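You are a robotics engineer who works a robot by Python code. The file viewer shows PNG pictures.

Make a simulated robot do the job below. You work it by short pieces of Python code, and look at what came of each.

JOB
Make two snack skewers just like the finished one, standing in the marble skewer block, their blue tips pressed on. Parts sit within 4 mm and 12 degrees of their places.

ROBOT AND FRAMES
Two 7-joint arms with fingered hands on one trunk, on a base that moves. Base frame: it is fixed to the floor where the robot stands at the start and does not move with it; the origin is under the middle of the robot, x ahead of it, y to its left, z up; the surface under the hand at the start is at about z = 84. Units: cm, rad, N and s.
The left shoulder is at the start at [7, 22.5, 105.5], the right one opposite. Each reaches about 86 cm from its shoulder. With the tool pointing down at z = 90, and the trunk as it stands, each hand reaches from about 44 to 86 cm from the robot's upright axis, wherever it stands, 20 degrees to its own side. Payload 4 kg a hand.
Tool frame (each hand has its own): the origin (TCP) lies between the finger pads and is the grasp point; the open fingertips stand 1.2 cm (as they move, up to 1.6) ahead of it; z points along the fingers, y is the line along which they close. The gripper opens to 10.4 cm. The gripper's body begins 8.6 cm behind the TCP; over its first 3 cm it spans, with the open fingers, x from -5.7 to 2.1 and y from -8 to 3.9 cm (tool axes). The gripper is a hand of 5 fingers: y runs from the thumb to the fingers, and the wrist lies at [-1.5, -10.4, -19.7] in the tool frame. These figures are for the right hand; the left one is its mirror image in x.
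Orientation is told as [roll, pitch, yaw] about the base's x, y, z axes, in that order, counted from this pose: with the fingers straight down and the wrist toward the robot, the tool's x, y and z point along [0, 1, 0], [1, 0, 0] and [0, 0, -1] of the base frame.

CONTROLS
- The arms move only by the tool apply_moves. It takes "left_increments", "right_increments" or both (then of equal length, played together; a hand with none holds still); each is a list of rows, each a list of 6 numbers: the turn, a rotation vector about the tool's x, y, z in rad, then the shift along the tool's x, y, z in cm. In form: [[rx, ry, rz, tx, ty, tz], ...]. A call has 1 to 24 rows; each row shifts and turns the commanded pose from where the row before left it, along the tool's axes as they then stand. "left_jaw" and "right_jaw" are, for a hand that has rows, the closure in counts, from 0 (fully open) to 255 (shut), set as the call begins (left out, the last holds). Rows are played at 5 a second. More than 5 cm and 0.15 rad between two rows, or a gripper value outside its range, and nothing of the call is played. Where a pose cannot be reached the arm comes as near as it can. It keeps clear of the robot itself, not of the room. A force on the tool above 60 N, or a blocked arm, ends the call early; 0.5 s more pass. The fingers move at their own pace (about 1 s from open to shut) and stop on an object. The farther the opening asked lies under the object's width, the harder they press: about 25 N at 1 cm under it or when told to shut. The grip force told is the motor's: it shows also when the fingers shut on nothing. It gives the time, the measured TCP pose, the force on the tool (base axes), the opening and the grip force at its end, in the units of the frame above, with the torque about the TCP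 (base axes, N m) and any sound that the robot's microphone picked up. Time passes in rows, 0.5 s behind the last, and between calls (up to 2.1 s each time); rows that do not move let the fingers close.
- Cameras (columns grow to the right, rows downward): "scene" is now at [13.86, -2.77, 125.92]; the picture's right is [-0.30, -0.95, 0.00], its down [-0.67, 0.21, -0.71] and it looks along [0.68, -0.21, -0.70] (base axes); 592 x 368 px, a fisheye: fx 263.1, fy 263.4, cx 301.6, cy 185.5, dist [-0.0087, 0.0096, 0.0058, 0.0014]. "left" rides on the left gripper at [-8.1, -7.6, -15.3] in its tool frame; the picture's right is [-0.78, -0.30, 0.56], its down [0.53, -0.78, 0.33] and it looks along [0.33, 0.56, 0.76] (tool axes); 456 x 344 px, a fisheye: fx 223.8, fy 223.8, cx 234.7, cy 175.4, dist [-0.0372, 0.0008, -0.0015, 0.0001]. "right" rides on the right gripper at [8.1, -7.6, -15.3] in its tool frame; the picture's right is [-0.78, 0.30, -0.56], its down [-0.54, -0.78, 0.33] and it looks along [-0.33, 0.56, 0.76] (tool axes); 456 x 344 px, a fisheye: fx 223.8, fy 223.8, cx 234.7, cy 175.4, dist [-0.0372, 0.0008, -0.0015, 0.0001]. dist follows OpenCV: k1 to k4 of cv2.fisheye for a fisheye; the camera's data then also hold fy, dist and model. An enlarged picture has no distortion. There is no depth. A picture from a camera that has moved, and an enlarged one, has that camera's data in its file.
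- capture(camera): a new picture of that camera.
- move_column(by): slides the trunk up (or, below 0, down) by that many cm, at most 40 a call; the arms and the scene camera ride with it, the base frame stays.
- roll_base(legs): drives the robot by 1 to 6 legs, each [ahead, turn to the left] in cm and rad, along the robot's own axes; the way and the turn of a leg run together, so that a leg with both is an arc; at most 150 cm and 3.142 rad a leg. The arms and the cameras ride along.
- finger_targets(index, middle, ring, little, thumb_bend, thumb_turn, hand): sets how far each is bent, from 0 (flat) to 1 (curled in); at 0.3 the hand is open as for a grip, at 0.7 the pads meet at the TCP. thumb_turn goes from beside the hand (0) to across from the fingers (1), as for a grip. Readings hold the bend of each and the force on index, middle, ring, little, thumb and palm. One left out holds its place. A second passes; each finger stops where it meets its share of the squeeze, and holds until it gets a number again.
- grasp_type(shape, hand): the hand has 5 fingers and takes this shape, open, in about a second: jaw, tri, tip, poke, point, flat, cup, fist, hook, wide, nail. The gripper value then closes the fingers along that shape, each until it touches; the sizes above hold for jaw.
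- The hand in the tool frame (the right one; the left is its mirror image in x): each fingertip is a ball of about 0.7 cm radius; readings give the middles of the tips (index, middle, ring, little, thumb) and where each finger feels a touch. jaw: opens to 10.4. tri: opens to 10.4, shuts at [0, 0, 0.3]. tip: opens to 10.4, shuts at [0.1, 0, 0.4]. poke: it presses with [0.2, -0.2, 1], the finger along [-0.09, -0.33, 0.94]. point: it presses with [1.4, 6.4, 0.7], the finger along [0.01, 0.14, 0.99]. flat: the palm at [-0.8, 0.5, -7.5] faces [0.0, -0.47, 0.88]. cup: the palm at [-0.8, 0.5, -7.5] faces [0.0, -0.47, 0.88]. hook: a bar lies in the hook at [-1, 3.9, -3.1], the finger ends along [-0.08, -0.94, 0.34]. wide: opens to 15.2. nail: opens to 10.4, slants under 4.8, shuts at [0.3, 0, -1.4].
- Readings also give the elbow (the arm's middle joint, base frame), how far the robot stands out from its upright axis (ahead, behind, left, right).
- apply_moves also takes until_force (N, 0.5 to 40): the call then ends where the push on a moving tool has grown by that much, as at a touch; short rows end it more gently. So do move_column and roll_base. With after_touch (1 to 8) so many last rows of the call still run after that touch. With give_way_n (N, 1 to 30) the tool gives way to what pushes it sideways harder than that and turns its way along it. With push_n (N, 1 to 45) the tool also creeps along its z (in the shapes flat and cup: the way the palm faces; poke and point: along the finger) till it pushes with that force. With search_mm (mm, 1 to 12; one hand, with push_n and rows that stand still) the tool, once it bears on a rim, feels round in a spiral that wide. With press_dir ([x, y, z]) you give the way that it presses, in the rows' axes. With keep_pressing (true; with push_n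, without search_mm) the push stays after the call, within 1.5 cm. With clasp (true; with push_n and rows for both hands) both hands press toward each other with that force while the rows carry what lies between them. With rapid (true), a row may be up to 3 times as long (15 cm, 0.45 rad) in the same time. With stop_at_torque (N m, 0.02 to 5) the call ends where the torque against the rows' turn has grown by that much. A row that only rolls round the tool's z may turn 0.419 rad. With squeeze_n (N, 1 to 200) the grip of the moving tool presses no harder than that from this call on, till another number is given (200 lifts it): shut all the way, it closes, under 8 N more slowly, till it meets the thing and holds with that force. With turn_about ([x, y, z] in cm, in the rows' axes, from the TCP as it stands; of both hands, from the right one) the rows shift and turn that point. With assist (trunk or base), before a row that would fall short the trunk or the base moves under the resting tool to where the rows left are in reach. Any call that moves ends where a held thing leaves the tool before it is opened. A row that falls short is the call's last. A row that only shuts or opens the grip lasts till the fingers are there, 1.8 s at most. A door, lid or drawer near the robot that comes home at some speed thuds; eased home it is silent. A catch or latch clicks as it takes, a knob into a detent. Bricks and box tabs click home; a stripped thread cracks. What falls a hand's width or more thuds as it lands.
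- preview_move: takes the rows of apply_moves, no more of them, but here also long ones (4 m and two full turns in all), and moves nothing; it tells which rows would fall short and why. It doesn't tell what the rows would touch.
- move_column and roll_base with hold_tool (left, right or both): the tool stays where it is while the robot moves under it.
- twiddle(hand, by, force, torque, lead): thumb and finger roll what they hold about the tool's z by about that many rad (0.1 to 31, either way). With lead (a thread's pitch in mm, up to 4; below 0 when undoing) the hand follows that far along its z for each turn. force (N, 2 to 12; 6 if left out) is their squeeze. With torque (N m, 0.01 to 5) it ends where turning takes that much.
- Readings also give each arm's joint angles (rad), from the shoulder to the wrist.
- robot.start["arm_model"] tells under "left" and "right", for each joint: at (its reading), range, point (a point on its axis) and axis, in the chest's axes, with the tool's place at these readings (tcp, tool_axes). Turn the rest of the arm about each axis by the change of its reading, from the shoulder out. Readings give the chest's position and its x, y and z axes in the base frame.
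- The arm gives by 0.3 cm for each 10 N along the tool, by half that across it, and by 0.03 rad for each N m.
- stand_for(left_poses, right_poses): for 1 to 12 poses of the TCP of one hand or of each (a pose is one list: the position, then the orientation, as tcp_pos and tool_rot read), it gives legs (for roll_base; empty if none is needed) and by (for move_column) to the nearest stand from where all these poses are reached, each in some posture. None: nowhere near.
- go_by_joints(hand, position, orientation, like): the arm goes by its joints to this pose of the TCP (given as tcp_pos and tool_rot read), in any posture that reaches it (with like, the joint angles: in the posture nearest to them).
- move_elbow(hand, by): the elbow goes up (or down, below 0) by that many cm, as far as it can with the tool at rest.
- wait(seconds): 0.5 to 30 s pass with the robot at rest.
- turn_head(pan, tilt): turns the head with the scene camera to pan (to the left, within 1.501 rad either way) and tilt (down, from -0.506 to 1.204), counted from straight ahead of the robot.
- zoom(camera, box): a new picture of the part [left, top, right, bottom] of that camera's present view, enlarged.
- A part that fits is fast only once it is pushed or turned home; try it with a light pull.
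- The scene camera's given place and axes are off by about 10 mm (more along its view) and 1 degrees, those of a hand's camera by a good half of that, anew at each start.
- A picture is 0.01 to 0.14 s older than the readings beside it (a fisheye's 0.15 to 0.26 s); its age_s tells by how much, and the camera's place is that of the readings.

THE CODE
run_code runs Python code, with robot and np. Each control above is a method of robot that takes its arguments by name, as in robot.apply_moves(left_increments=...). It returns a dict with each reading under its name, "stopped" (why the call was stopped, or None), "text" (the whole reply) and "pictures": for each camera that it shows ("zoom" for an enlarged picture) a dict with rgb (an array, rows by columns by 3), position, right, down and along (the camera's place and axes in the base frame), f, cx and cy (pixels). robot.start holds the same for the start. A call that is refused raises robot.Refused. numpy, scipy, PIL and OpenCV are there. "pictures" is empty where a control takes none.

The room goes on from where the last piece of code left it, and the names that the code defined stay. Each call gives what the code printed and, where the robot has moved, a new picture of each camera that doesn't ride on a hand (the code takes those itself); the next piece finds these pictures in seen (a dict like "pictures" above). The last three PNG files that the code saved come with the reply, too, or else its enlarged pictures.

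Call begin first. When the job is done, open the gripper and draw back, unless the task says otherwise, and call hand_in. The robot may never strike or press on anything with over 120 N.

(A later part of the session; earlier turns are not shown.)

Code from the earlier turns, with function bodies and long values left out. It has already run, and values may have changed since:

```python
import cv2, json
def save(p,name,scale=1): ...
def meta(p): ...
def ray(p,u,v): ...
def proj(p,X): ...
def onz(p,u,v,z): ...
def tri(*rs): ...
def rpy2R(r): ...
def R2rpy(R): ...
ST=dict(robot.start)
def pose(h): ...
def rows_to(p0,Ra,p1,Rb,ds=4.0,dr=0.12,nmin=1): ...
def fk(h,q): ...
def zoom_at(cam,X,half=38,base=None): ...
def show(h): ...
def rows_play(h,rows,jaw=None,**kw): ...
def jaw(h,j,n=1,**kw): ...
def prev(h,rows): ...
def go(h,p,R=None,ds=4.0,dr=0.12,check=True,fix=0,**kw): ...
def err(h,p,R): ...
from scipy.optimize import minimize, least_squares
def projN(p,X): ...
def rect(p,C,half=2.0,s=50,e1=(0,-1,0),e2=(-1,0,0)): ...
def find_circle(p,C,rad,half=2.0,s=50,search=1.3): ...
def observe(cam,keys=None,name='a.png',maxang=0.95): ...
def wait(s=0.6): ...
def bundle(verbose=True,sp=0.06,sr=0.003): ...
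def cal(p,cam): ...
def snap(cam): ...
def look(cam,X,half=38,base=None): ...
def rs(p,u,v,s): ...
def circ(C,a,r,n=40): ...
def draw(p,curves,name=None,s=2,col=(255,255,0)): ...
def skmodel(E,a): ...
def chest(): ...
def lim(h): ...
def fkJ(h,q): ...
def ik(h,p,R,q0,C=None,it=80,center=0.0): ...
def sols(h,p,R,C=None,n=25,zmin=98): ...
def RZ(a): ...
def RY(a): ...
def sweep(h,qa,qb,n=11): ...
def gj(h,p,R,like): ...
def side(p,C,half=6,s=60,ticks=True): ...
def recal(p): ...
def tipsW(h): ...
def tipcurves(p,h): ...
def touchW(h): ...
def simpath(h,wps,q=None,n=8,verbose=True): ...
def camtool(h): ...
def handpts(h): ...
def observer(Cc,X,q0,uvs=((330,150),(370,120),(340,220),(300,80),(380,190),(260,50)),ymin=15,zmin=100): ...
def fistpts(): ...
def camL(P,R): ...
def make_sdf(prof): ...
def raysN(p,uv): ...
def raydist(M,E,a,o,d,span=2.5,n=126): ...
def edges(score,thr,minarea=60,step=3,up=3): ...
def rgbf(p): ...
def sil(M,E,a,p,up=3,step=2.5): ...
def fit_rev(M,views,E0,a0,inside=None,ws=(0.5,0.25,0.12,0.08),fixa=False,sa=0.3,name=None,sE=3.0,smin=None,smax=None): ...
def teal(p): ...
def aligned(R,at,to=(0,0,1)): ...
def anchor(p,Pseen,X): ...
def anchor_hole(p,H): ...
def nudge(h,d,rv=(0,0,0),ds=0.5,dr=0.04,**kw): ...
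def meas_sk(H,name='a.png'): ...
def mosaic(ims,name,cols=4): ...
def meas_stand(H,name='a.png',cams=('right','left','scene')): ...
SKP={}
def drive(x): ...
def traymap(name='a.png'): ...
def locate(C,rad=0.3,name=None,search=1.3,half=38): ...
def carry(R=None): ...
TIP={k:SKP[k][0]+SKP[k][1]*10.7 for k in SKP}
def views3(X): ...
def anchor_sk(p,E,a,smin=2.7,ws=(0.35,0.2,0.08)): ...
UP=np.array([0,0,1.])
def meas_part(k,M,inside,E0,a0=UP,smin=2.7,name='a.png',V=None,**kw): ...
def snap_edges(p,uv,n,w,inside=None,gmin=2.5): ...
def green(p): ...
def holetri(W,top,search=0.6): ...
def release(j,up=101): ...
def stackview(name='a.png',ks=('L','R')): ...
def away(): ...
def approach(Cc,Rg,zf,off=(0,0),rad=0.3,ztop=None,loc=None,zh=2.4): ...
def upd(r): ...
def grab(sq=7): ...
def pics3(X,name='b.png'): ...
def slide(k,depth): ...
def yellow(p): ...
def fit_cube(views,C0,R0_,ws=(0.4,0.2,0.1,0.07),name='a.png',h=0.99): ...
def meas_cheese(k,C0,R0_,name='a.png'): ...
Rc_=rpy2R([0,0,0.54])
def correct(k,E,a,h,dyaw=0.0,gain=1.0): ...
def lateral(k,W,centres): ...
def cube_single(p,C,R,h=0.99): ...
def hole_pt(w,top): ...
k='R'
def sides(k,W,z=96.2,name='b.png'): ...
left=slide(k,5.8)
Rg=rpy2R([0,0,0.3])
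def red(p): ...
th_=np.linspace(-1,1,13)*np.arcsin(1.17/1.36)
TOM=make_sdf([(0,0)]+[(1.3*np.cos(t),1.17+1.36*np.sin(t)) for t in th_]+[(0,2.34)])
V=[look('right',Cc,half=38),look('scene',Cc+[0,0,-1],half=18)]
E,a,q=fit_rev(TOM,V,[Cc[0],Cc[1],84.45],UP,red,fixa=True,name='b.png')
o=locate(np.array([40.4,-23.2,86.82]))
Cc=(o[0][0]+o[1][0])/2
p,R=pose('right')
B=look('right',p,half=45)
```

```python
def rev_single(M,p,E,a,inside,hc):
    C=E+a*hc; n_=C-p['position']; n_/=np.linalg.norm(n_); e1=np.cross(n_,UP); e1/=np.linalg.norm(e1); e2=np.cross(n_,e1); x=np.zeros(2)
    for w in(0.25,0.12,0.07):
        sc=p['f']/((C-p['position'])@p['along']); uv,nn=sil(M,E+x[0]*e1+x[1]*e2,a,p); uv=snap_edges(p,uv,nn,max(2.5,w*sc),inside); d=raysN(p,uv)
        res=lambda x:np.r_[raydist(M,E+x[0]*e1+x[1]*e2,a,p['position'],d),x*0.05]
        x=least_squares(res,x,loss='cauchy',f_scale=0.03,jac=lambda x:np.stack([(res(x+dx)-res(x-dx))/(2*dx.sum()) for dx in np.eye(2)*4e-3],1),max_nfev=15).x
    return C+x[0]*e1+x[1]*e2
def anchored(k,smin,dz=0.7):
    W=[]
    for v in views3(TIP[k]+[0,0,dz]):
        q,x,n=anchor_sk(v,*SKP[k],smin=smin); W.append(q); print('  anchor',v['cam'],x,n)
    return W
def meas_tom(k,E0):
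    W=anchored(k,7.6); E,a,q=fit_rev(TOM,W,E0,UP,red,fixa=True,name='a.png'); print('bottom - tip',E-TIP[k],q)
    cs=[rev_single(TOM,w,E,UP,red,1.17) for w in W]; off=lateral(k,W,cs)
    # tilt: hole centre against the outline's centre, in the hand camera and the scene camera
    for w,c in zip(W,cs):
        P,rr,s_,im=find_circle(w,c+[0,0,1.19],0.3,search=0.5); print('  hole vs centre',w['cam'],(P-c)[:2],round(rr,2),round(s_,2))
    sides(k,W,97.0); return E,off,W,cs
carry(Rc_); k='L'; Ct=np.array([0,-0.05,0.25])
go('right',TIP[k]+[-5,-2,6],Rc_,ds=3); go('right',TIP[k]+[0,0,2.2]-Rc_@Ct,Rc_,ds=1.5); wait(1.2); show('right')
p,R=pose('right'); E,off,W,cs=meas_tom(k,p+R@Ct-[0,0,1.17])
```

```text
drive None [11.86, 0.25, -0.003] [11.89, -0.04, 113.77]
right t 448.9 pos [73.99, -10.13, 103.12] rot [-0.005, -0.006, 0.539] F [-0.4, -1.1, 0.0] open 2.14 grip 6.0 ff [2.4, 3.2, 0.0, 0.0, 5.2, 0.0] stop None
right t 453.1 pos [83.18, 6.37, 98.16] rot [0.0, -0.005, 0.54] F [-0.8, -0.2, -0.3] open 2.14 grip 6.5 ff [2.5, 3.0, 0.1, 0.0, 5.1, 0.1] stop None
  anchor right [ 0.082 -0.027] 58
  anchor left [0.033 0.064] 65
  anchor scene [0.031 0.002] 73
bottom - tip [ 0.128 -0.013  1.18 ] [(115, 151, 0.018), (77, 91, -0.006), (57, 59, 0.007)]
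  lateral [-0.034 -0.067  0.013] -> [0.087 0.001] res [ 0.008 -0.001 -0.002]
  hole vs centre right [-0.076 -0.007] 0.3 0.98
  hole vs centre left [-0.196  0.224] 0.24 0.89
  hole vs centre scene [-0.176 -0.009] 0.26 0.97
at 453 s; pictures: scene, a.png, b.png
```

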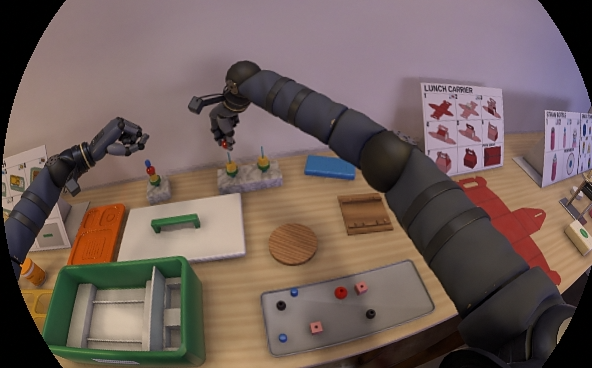

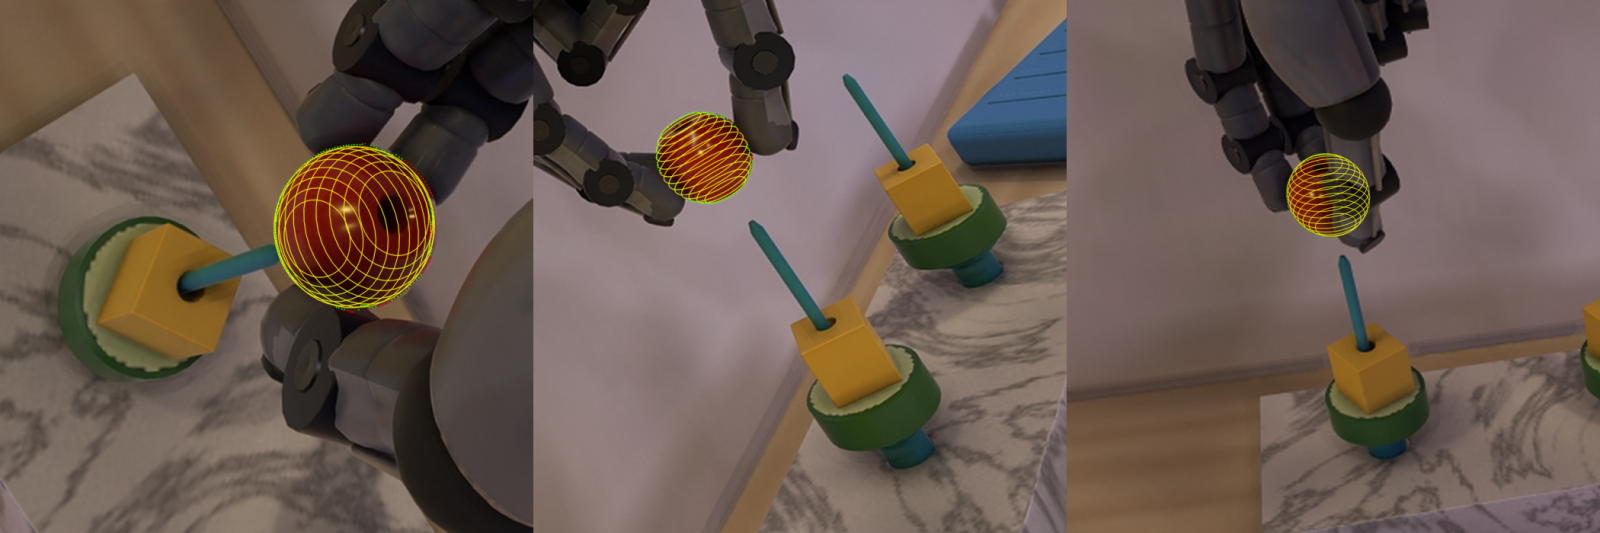

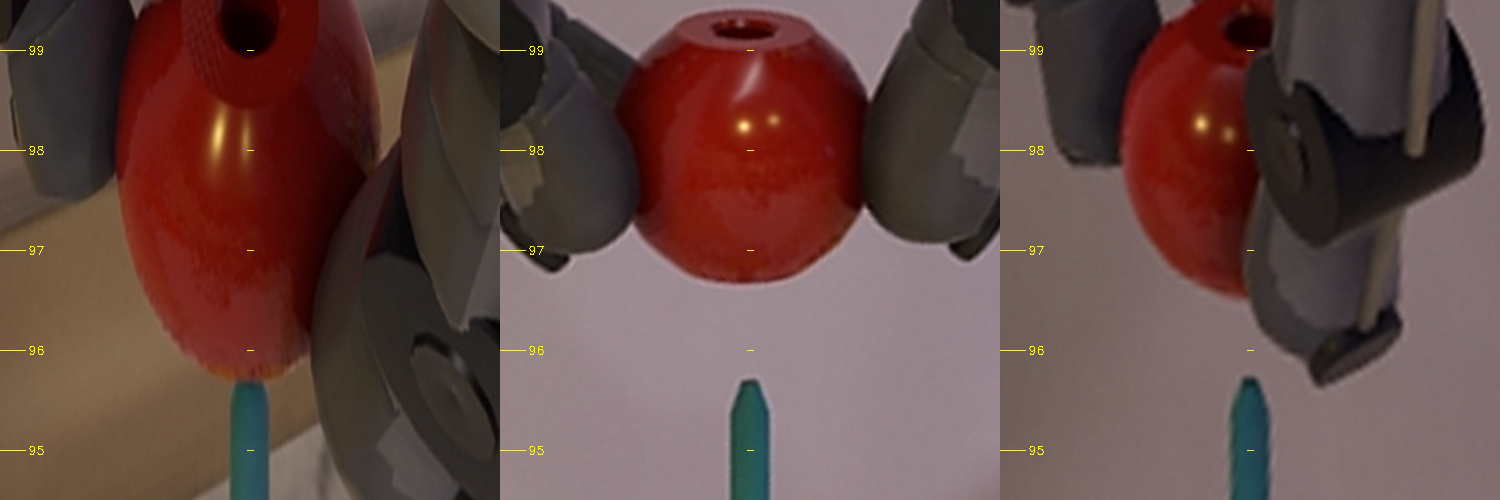

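```python
Et=R.T@(E+[0,0,0.03]-p)
nudge('right',[-0.085,0,-0.8],ds=0.3); r=nudge('right',[0,0,-3.0],ds=0.15,until_force=2.0); wait(0.8); show('right'); print(ST['right_mean force'],ST['right_touch'])
V=pics3(TIP[k])
```

```text
right t 459.2 pos [83.23, 6.29, 94.55] rot [0.0, -0.005, 0.54] F [0.8, 1.0, 0.5] open 2.11 grip 5.9 ff [2.8, 4.1, 0.0, 0.0, 5.8, 0.0] stop None
[0.06, 0.19, 0.16] [[0.65, 1.24, 0.28], [-0.52, 1.19, 0.3], None, None, [0.08, -1.29, 0.19]]
at 459 s; pictures: scene, b.png
```

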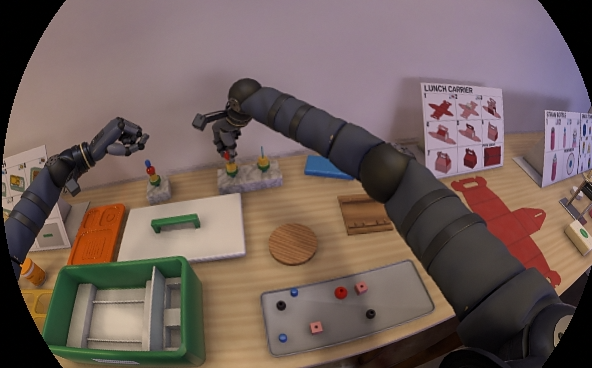

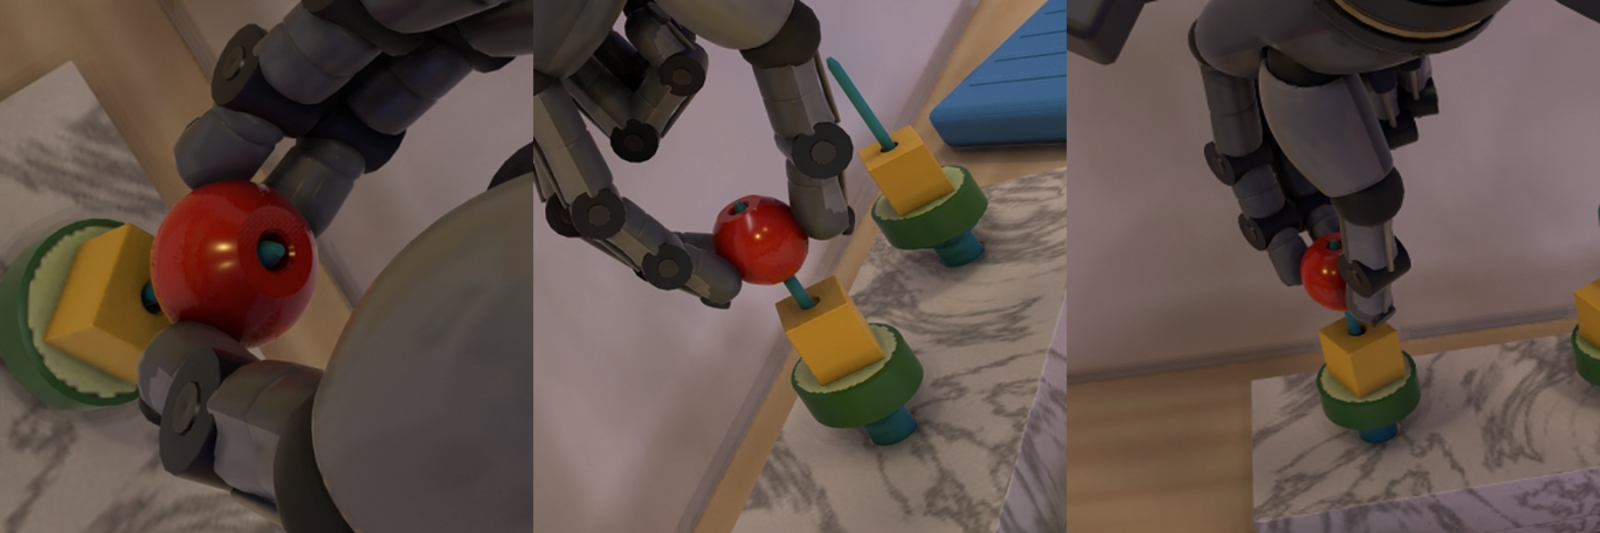

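```python
left=slide(k,3.7); assert left<0.4
release(160); away(); stackview()
drive(-4)
jaw('right',170); print(ST['right_opening'],ST['right_fingertips'])
Cc=np.array([44.7,-13.6,86.75]); Rg=rpy2R([0,0,0.8])
go('right',[46,-13,97],Rg,ds=3); go('right',[Cc[0],Cc[1],91],Rg,ds=1.5); wait(1.0); show('right'); print(ST['right_joint angles'],ST['right_elbow'])
o=locate(Cc,name='b.png')
```

```text
remaining 1.3003969602748215
right t 462.3 pos [83.15, 6.36, 93.05] rot [0.0, -0.005, 0.54] F [-0.5, 0.3, 2.2] open 2.12 grip 6.2 ff [2.4, 3.8, 0.0, 0.0, 5.8, 0.0] stop None
[-0.13, 0.17, 1.74] bottom - tip [ 0.098 -0.023 -3.9  ]
right t 464.0 pos [83.02, 6.32, 92.94] rot [0.0, -0.005, 0.54] F [0.3, 0.8, 0.6] open 3.85 grip 0.0 ff [0.1, 0.0, 0.0, 0.0, 0.0, 0.0] stop None
drive None [-3.74, -0.16, -0.006] [-3.61, 0.03, 113.94]
3.5 [[0.95, 2.4, 0.41], [-0.96, 2.41, 0.43], [-2.58, -0.69, -5.63], [-3.68, -0.71, -6.06], [-0.05, -2.52, 0.36]]
right t 477.1 pos [44.54, -13.47, 90.87] rot [0.002, -0.005, 0.8] F [-0.2, -0.1, 0.8] open 3.47 grip 0.1 ff [0.1, 0.1, 0.0, 0.0, 0.0, 0.0] stop None
[1.115, 0.946, -1.133, 2.101, 1.19, -1.126, 0.305] [22.08, -48.27, 105.35]
[(array([ 44.681, -13.723,  86.75 ]), 0.94, 0.3), (array([ 44.665, -13.693,  86.75 ]), 0.97, 0.3)]
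at 477 s; pictures: scene, a.png, b.png
```

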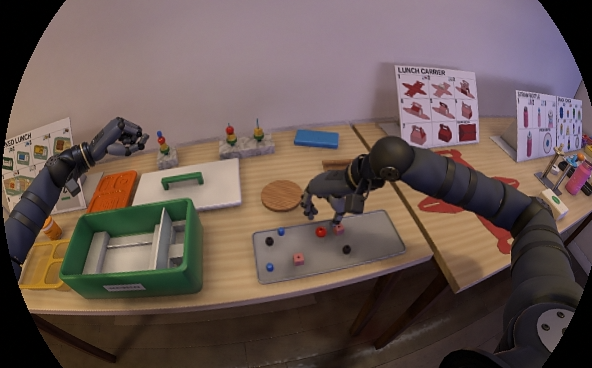

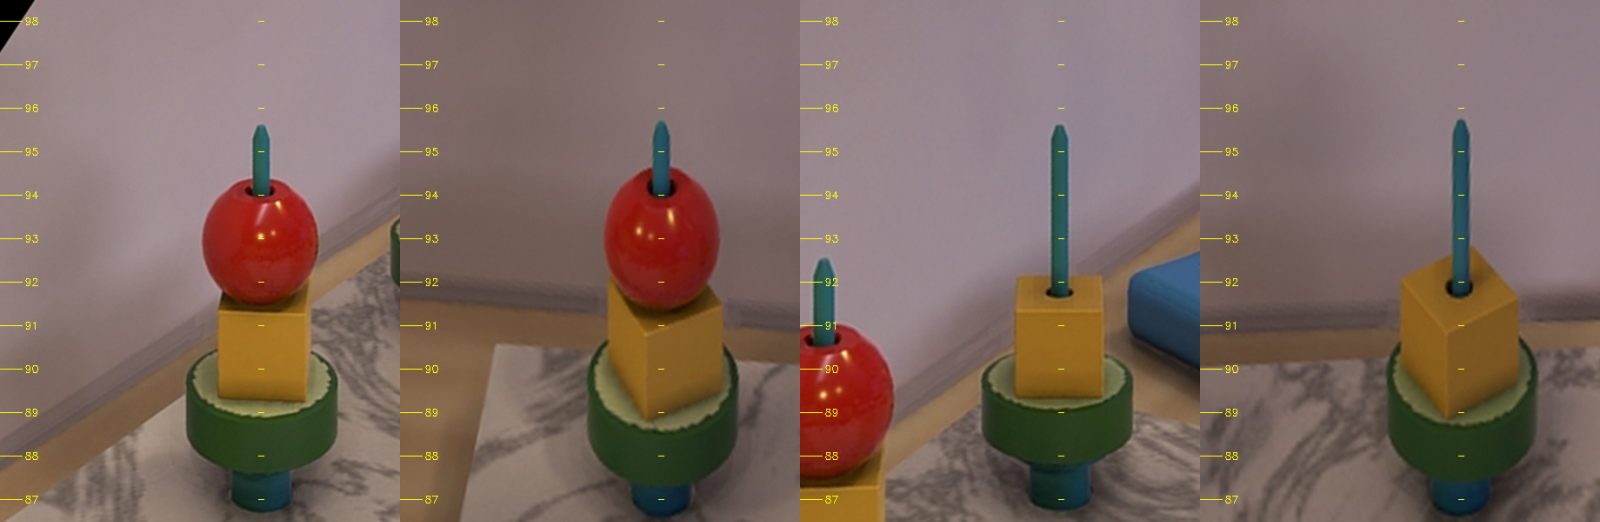

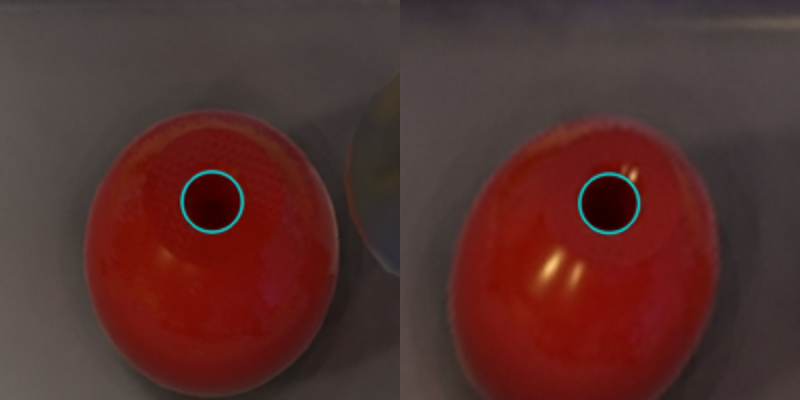

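```python
Cc=(o[0][0]+o[1][0])/2
C2=approach(Cc,Rg,85.8,off=(0,-0.08),zh=2.8)
B=look('scene',Cc,half=25); save(B,'b.png',1.5)
```

```text
seen [ 44.748 -13.668  86.75 ] shift [0.075 0.04  0.   ]
right t 484.5 pos [44.72, -13.52, 85.72] rot [0.001, 0.002, 0.799] F [0.1, 0.2, -0.1] open 3.47 grip 0.0 ff [0.1, 0.0, 0.0, 0.0, 0.0, 0.0] stop None
[-0.06, 0.2, 0.15] None
at 485 s; pictures: scene, a.png, b.png
```

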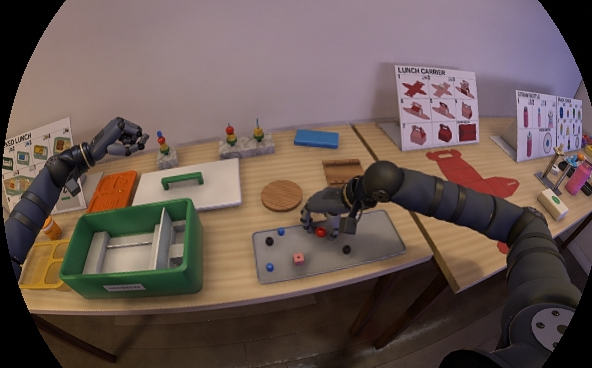

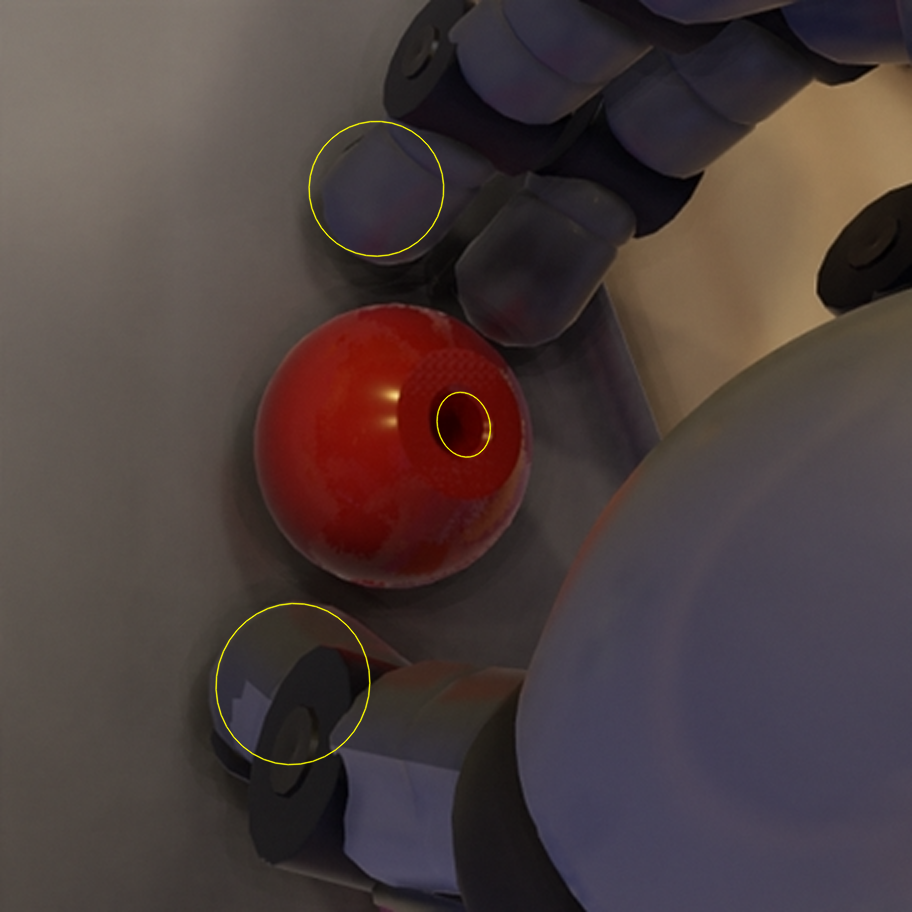

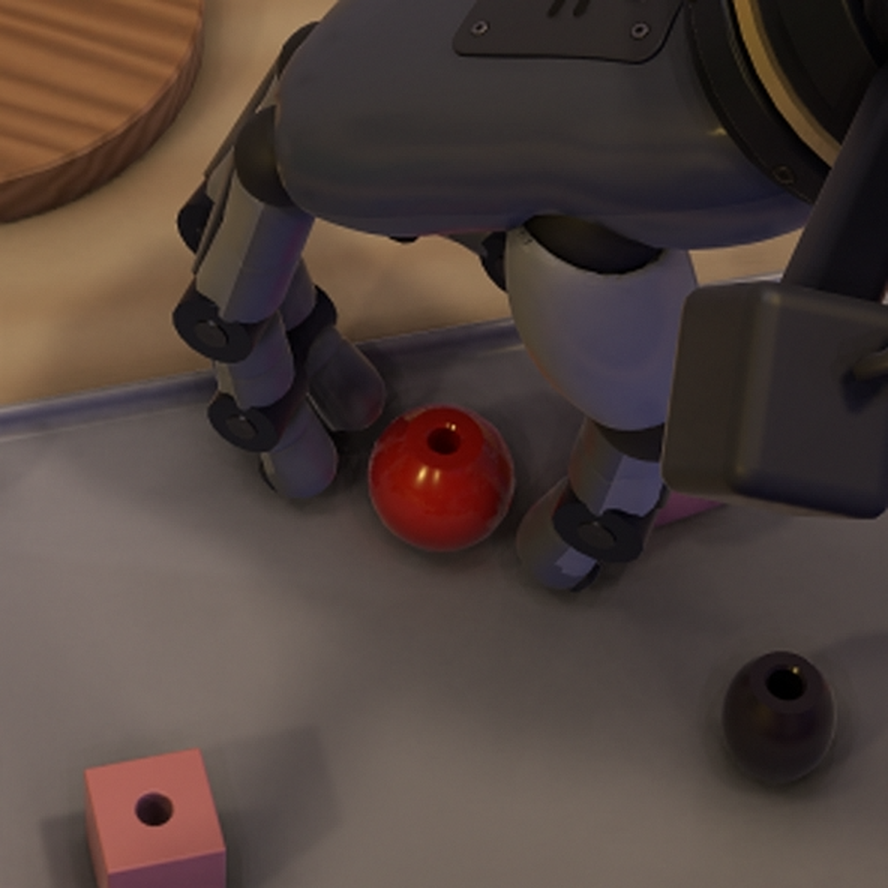

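```python
grab(6); carry(Rc_); k='R'; Ct=np.array([0,-0.1,0.15])
go('right',TIP[k]+[-4,-2,6],Rc_,ds=3); go('right',TIP[k]+[0,0,2.1]-Rc_@Ct,Rc_,ds=1.5); wait(1.2); show('right')
p,R=pose('right'); E,off,W,cs=meas_tom(k,p+R@Ct-[0,0,1.17])
```

```text
right t 486.8 pos [44.72, -13.52, 85.76] rot [0.001, 0.001, 0.799] F [-0.2, -0.9, 0.0] open 1.91 grip 6.5 ff [4.9, 2.4, 0.1, 0.1, 5.9, 0.0] stop None
[[0.77, 1.18, 0.56], [-0.61, 1.23, 0.26], None, None, [-0.02, -1.29, 0.24]]
right t 489.0 pos [44.81, -13.53, 88.15] rot [0.001, 0.002, 0.799] F [-1.3, -0.1, -0.5] open 1.92 grip 6.3 ff [3.9, 2.4, 0.1, 0.1, 6.0, 0.1] stop None
[[0.91, 1.6, 0.54], [-0.93, 1.61, 0.39], [-2.44, -0.47, -6.47], [-3.72, -0.59, -7.1], [-0.02, -1.82, 0.26]] [[0.7, 1.16, 0.4], [-0.67, 1.21, 0.3], None, None, [-0.06, -1.35, 0.16]]
drive None [11.96, -0.38, 0.002] [12.23, -0.0, 113.65]
right t 493.6 pos [73.99, -9.95, 102.72] rot [0.0, 0.004, 0.545] F [0.4, 0.1, 0.7] open 1.67 grip 5.4 ff [3.9, 2.5, 0.1, 0.1, 5.9, 0.1] stop None
right t 497.2 pos [83.59, -2.9, 98.11] rot [0.002, -0.007, 0.536] F [0.8, 0.0, -0.2] open 1.57 grip 6.2 ff [3.3, 2.4, 0.0, 0.0, 5.9, 0.0] stop None
  anchor right [-0.124  0.045] 60
  anchor left [0.026 0.214] 56
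  anchor scene [0.031 0.013] 73
bottom - tip [ 0.142 -0.032  1.267] [(113, 152, 0.001), (68, 75, -0.007), (66, 69, -0.002)]
  lateral [-0.014 -0.078  0.02 ] -> [ 0.106 -0.021] res [ 0.005 -0.001 -0.001]
  hole vs centre right [-0.088 -0.005] 0.3 0.98
  hole vs centre left [-0.086  0.133] 0.33 0.86
  hole vs centre scene [-0.182 -0.025] 0.28 0.96
at 497 s; pictures: scene, a.png, b.png
```

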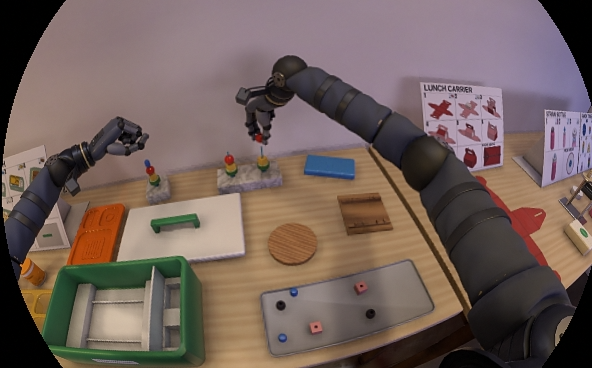

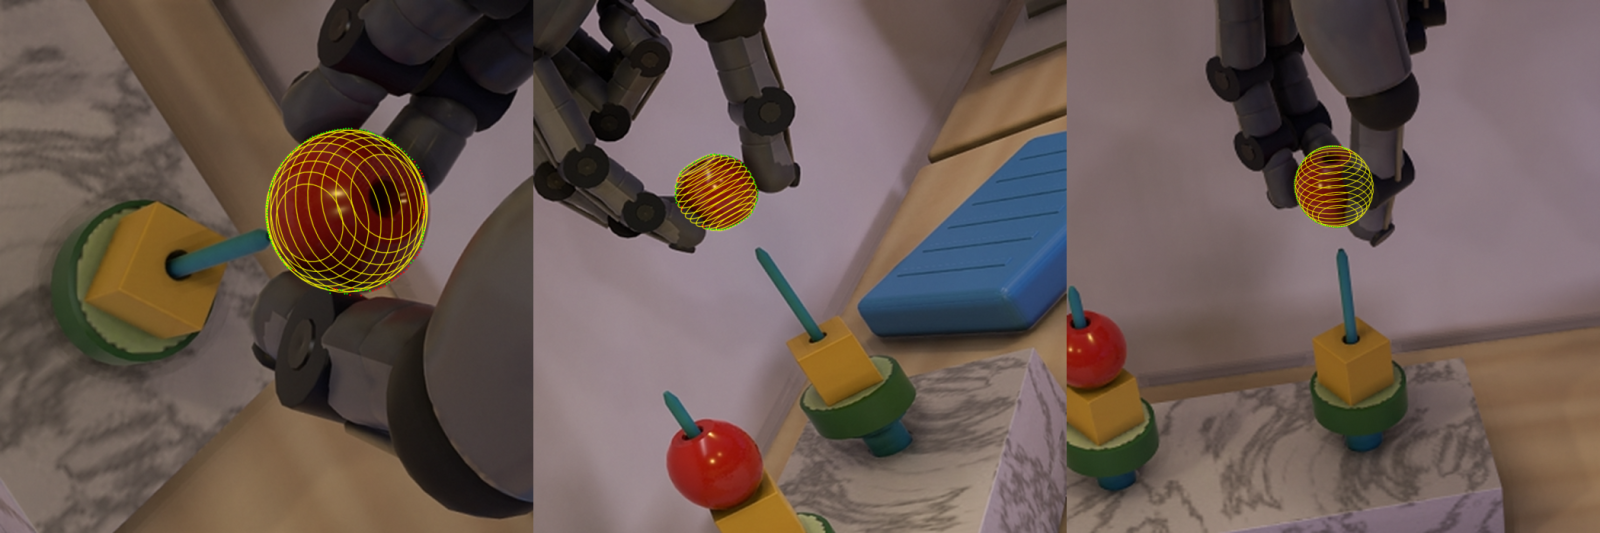

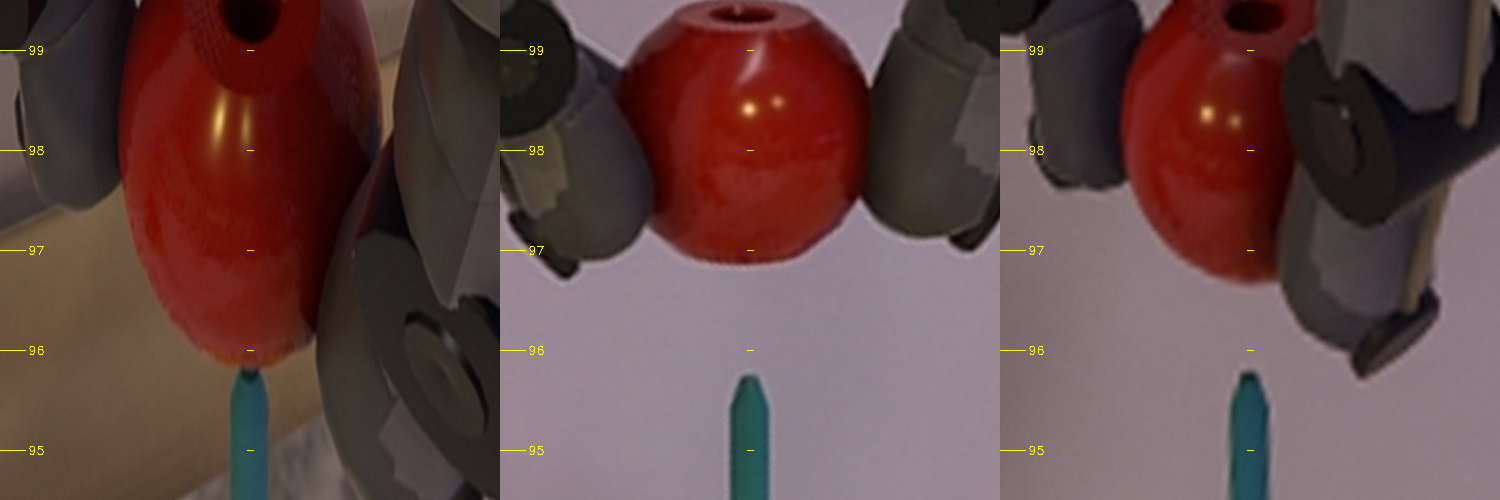

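```python
Et=R.T@(E+[0,0,0.03]-p)
nudge('right',[-0.1,0.02,-0.9],ds=0.3); r=nudge('right',[0,0,-3.0],ds=0.15,until_force=2.0); wait(0.6); show('right'); print(ST['right_mean force'],ST['right_touch'])
V=pics3(TIP[k])
```

```text
right t 503.2 pos [83.63, -2.8, 94.32] rot [0.004, -0.008, 0.535] F [-0.3, 0.4, 0.2] open 1.89 grip 6.4 ff [3.9, 2.7, 0.1, 0.0, 6.0, 0.0] stop None
[-0.14, -0.03, 0.0] [[0.69, 1.09, 0.27], [-0.58, 1.16, 0.29], None, None, [0.0, -1.32, 0.25]]
at 503 s; pictures: scene, b.png
```

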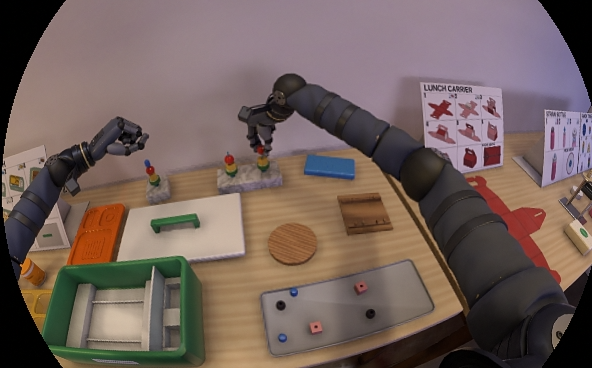

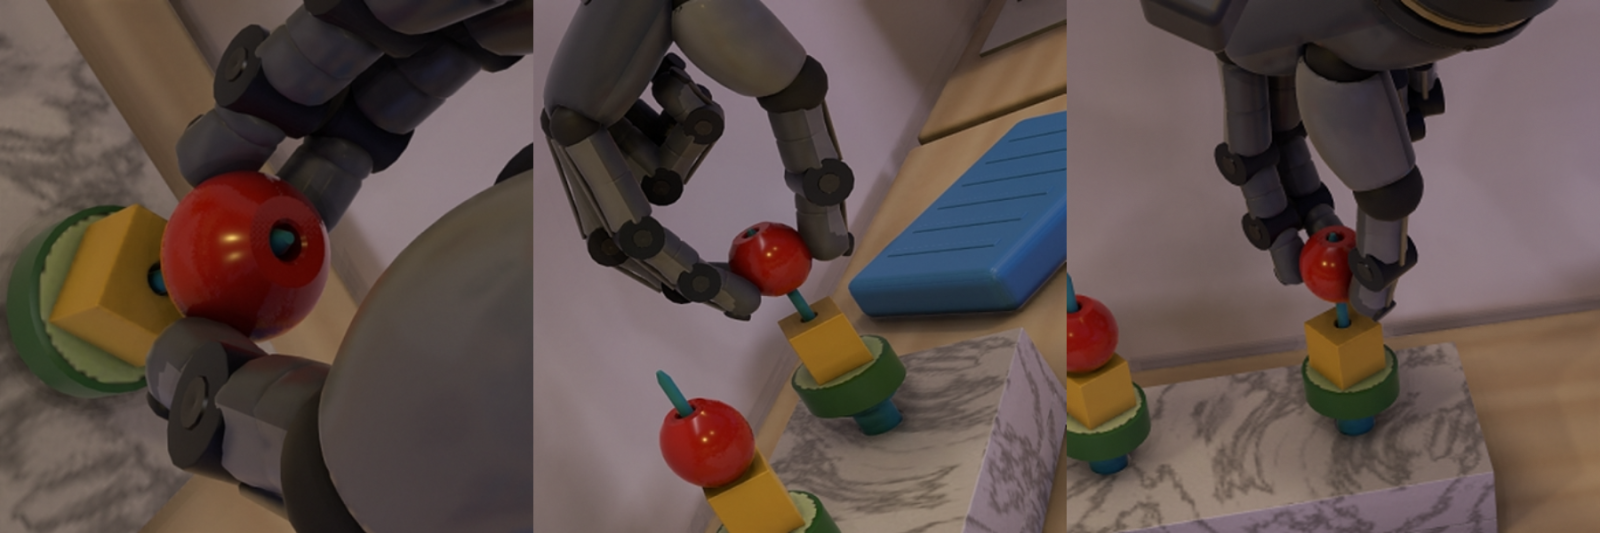

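```python
left=slide(k,3.6); assert left<0.5
release(160); away(); stackview()
drive(-4)
upd(robot.grasp_type(shape='tip',hand='right')); jaw('right',188); print(ST['right_opening'],ST['right_fingertips'])
Cc=np.array([37.85,-0.6,86.05]); Rg=rpy2R([0,0,0.0])
go('right',[44,-4,98],Rg,ds=3); go('right',[Cc[0],Cc[1],91],Rg,ds=1.5); wait(1.0); show('right'); print(ST['right_joint angles'],ST['right_elbow'])
V=[look('right',Cc,half=38),look('scene',Cc+[0,0,-0.7],half=15),look('right',[46.8,-4.5,85.3],half=38),look('scene',[46.8,-4.5,85.3],half=15)]
mosaic([cv2.resize(np.asarray(v['rgb']).astype(np.uint8),(600,600)) for v in V],'b.png',2)
```

```text
remaining 1.1065341135813669
right t 506.2 pos [83.61, -2.78, 93.16] rot [0.004, -0.006, 0.538] F [0.4, -0.2, 0.2] open 1.88 grip 6.1 ff [4.0, 2.3, 0.1, 0.0, 5.7, 0.1] stop None
[-0.24, -0.15, -0.45] bottom - tip [ 0.16   0.089 -3.653]
right t 508.1 pos [83.61, -2.79, 93.17] rot [0.004, -0.006, 0.538] F [0.7, 0.1, 0.3] open 3.79 grip 0.0 ff [0.1, 0.0, 0.0, 0.0, 0.1, 0.0] stop None
drive None [-3.73, -0.16, -0.002] [-3.64, 0.04, 113.97]
2.69 [[0.03, 2.04, 0.42], [-0.83, -0.23, -4.64], [-2.53, -0.72, -5.44], [-3.63, -0.86, -6.17], [0.0, -2.17, 0.37]]
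right t 524.3 pos [38.05, -0.47, 91.09] rot [0.0, 0.001, -0.001] F [0.5, 0.4, 0.1] open 2.63 grip 0.0 ff [0.1, 0.0, 0.1, 0.1, 0.0, 0.0] stop None
[1.386, 0.358, -1.525, 2.225, 0.785, -1.812, 1.747] [34.2, -32.32, 108.33]
at 524 s; pictures: scene, a.png, b.png
```

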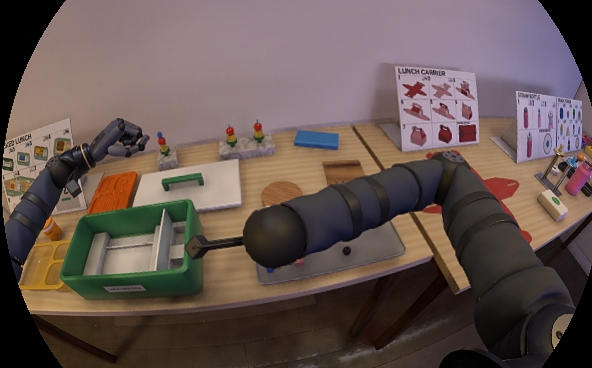

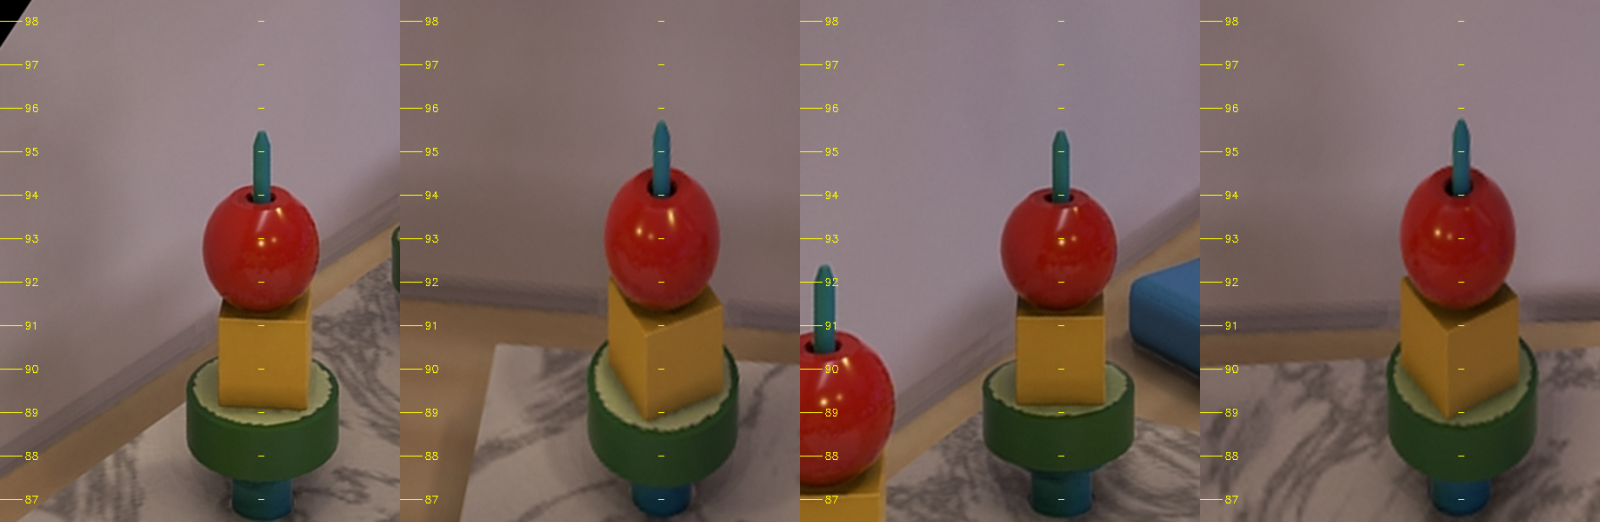

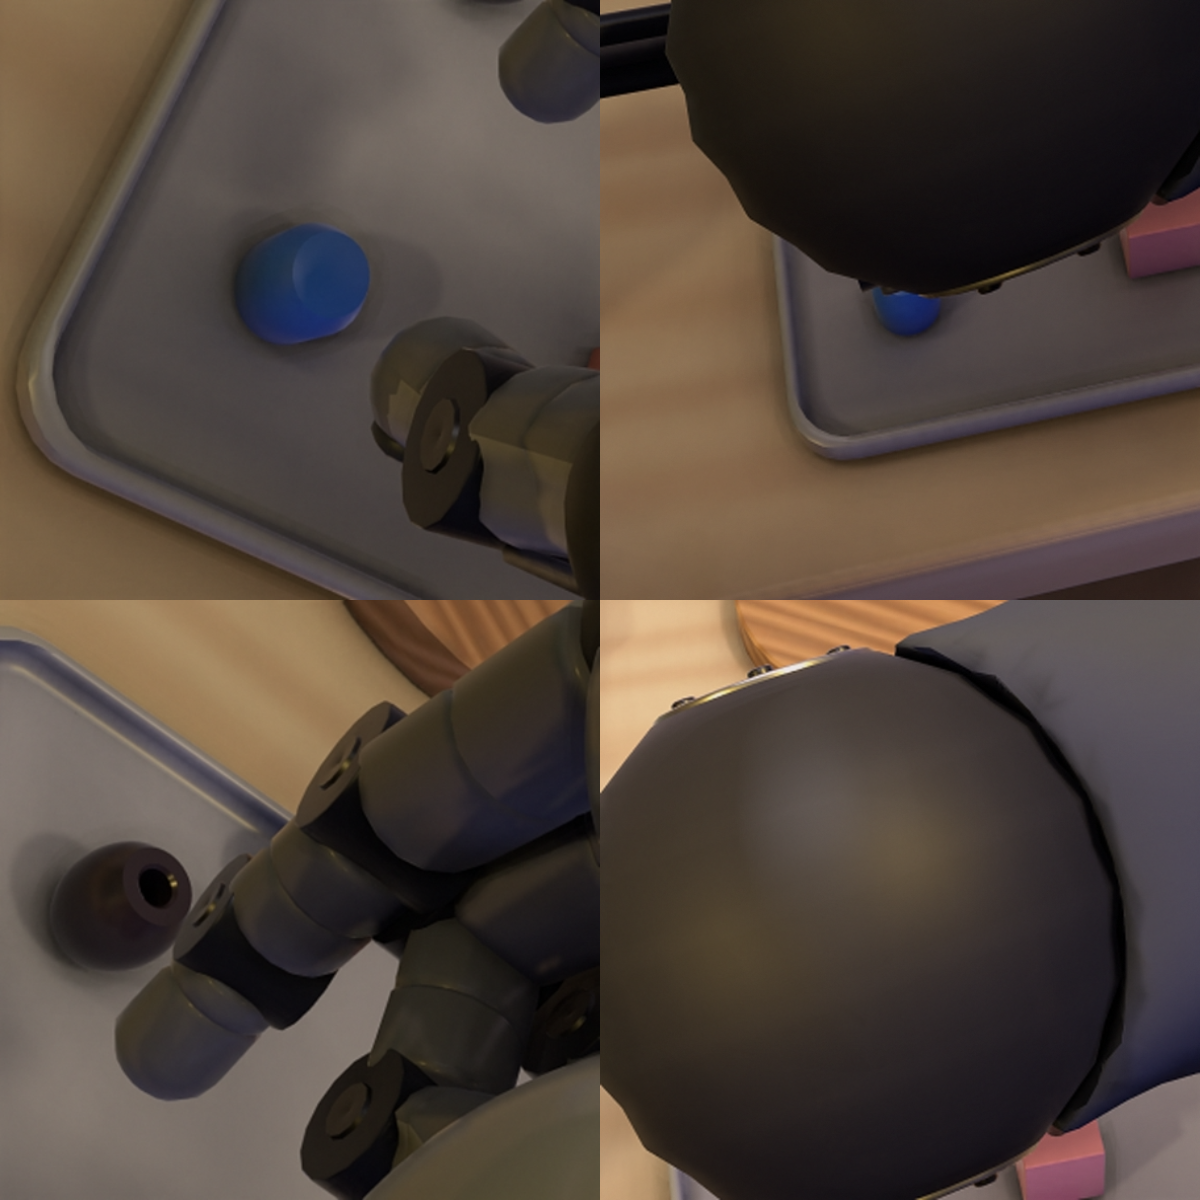

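```python
def blue(p):
    r,g,b=rgbf(p).transpose(2,0,1); return np.minimum((b-r)/(b+r+8)-0.2,(b-g)/(b+g+8)-0.12)
CAP=make_sdf([(0,0),(0.76,0),(0.76,1.12),(0.56,1.6),(0,1.6)])
Rg=rpy2R([0,0,0.7]); go('right',[Cc[0],Cc[1],90.5],Rg,ds=1.5); wait(1.0)
def loccap(C,name='c.png'):
    V=[look('right',C,half=38)]
    E,a,q=fit_rev(CAP,V,[C[0],C[1],84.42],UP,blue,fixa=True,sE=[3,3,0.002],name=name); print('cap',E,q); return E+[0,0,1.6]
C1=loccap(Cc)
C2=approach(C1,Rg,85.68,off=(0.03,-0.1),rad=0.56,loc=loccap,zh=2.4)
B=look('scene',C2,half=22); save(B,'b.png',1.2)
```

```text
cap [38.02  -0.701 84.42 ] [(90, 118, 0.018)]
cap [38.037 -0.691 84.421] [(107, 133, 0.019)]
seen [38.037 -0.691 86.021] shift [0.017 0.01  0.   ]
right t 533.5 pos [38.22, -0.76, 85.73] rot [-0.002, -0.004, 0.701] F [0.1, -0.5, 2.1] open 2.68 grip 0.0 ff [1.2, 0.0, 0.0, 0.1, 0.6, 0.1] stop None
[-0.06, 0.14, 1.76] [[0.3, 2.18, 1.21], None, None, None, [0.49, -2.49, 1.26]]
at 534 s; pictures: scene, c.png, a.png, b.png
```

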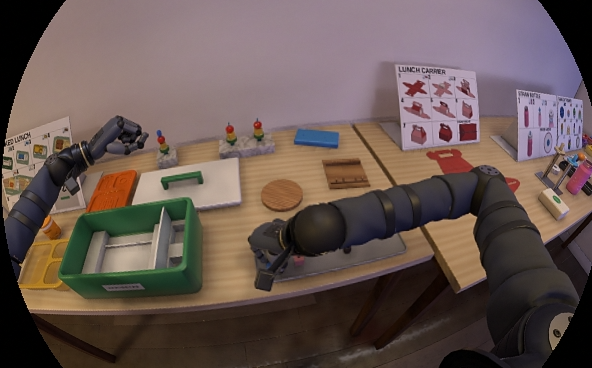

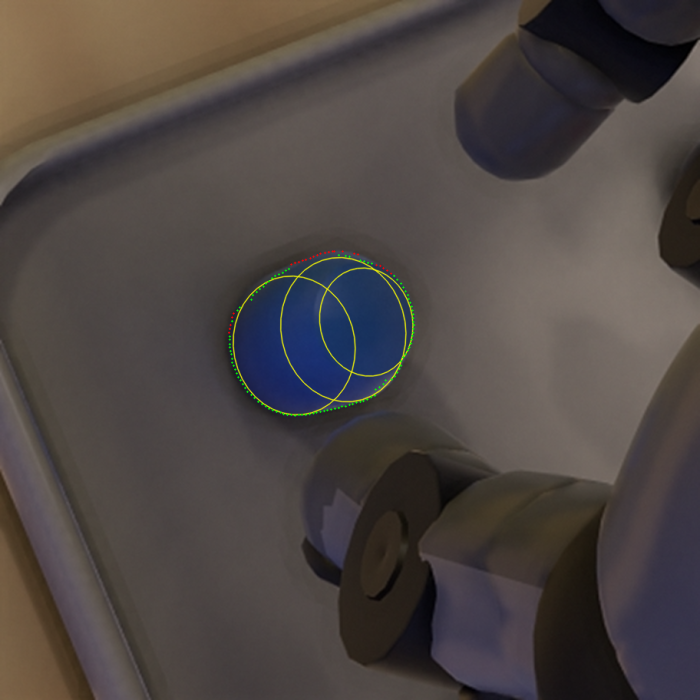

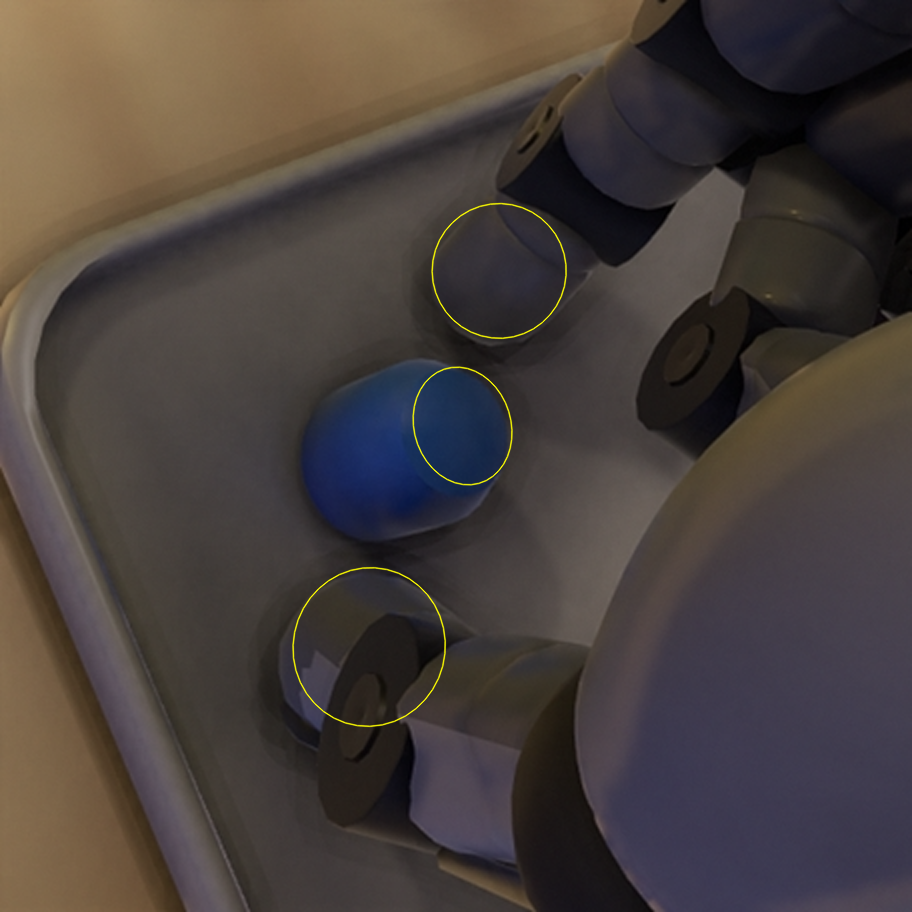

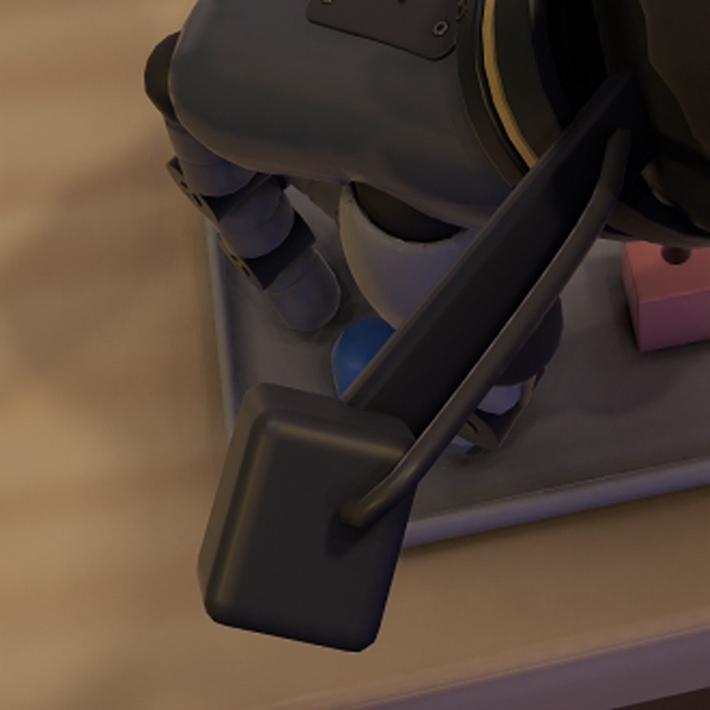

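```python
CAP=make_sdf([(0,0),(0.78,0),(0.78,1.12),(0.58,1.6),(0,1.6)])
p,R=pose('right'); nudge('right',R@np.array([0.13,0,0])+[0,0,0.14]); wait(0.8); show('right')
C3=loccap(C2); p,R=pose('right'); print('in hand',R.T@(C3-p),ST['right_fingertips'])
grab(8)
p,R=pose('right'); B=look('right',p,half=38); save(B,'b.png',2)
```

```text
right t 534.8 pos [38.11, -0.65, 85.8] rot [-0.002, -0.004, 0.701] F [0.3, 0.2, 0.3] open 2.77 grip 0.1 ff [0.0, 0.0, 0.1, 0.0, 0.0, 0.0] stop None
cap [38.017 -0.661 84.421] [(118, 130, 0.018)]
in hand [ 0.051 -0.077 -0.221] [[0.03, 2.06, 0.38], [-0.83, -0.23, -4.64], [-2.53, -0.72, -5.44], [-3.63, -0.86, -6.17], [0.0, -2.17, 0.37]]
right t 537.4 pos [38.11, -0.65, 85.8] rot [-0.002, -0.004, 0.701] F [0.1, 0.2, 0.2] open 1.17 grip 3.6 ff [3.0, 0.1, 0.1, 0.0, 3.1, 0.0] stop None
[[0.25, 0.62, 0.41], None, None, None, [0.19, -0.83, 0.32]]
right t 539.4 pos [38.15, -0.66, 88.18] rot [-0.002, -0.004, 0.701] F [-0.1, 0.3, -0.2] open 1.17 grip 3.8 ff [3.0, 0.0, 0.1, 0.0, 3.1, 0.1] stop None
[[0.11, 1.21, 0.33], [-0.9, -0.39, -5.56], [-2.53, -0.57, -6.28], [-3.65, -0.66, -6.76], [-0.03, -1.41, 0.33]] [[0.17, 0.67, 0.35], None, None, None, [0.19, -0.79, 0.26]]
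at 539 s; pictures: scene, c.png, b.png
```

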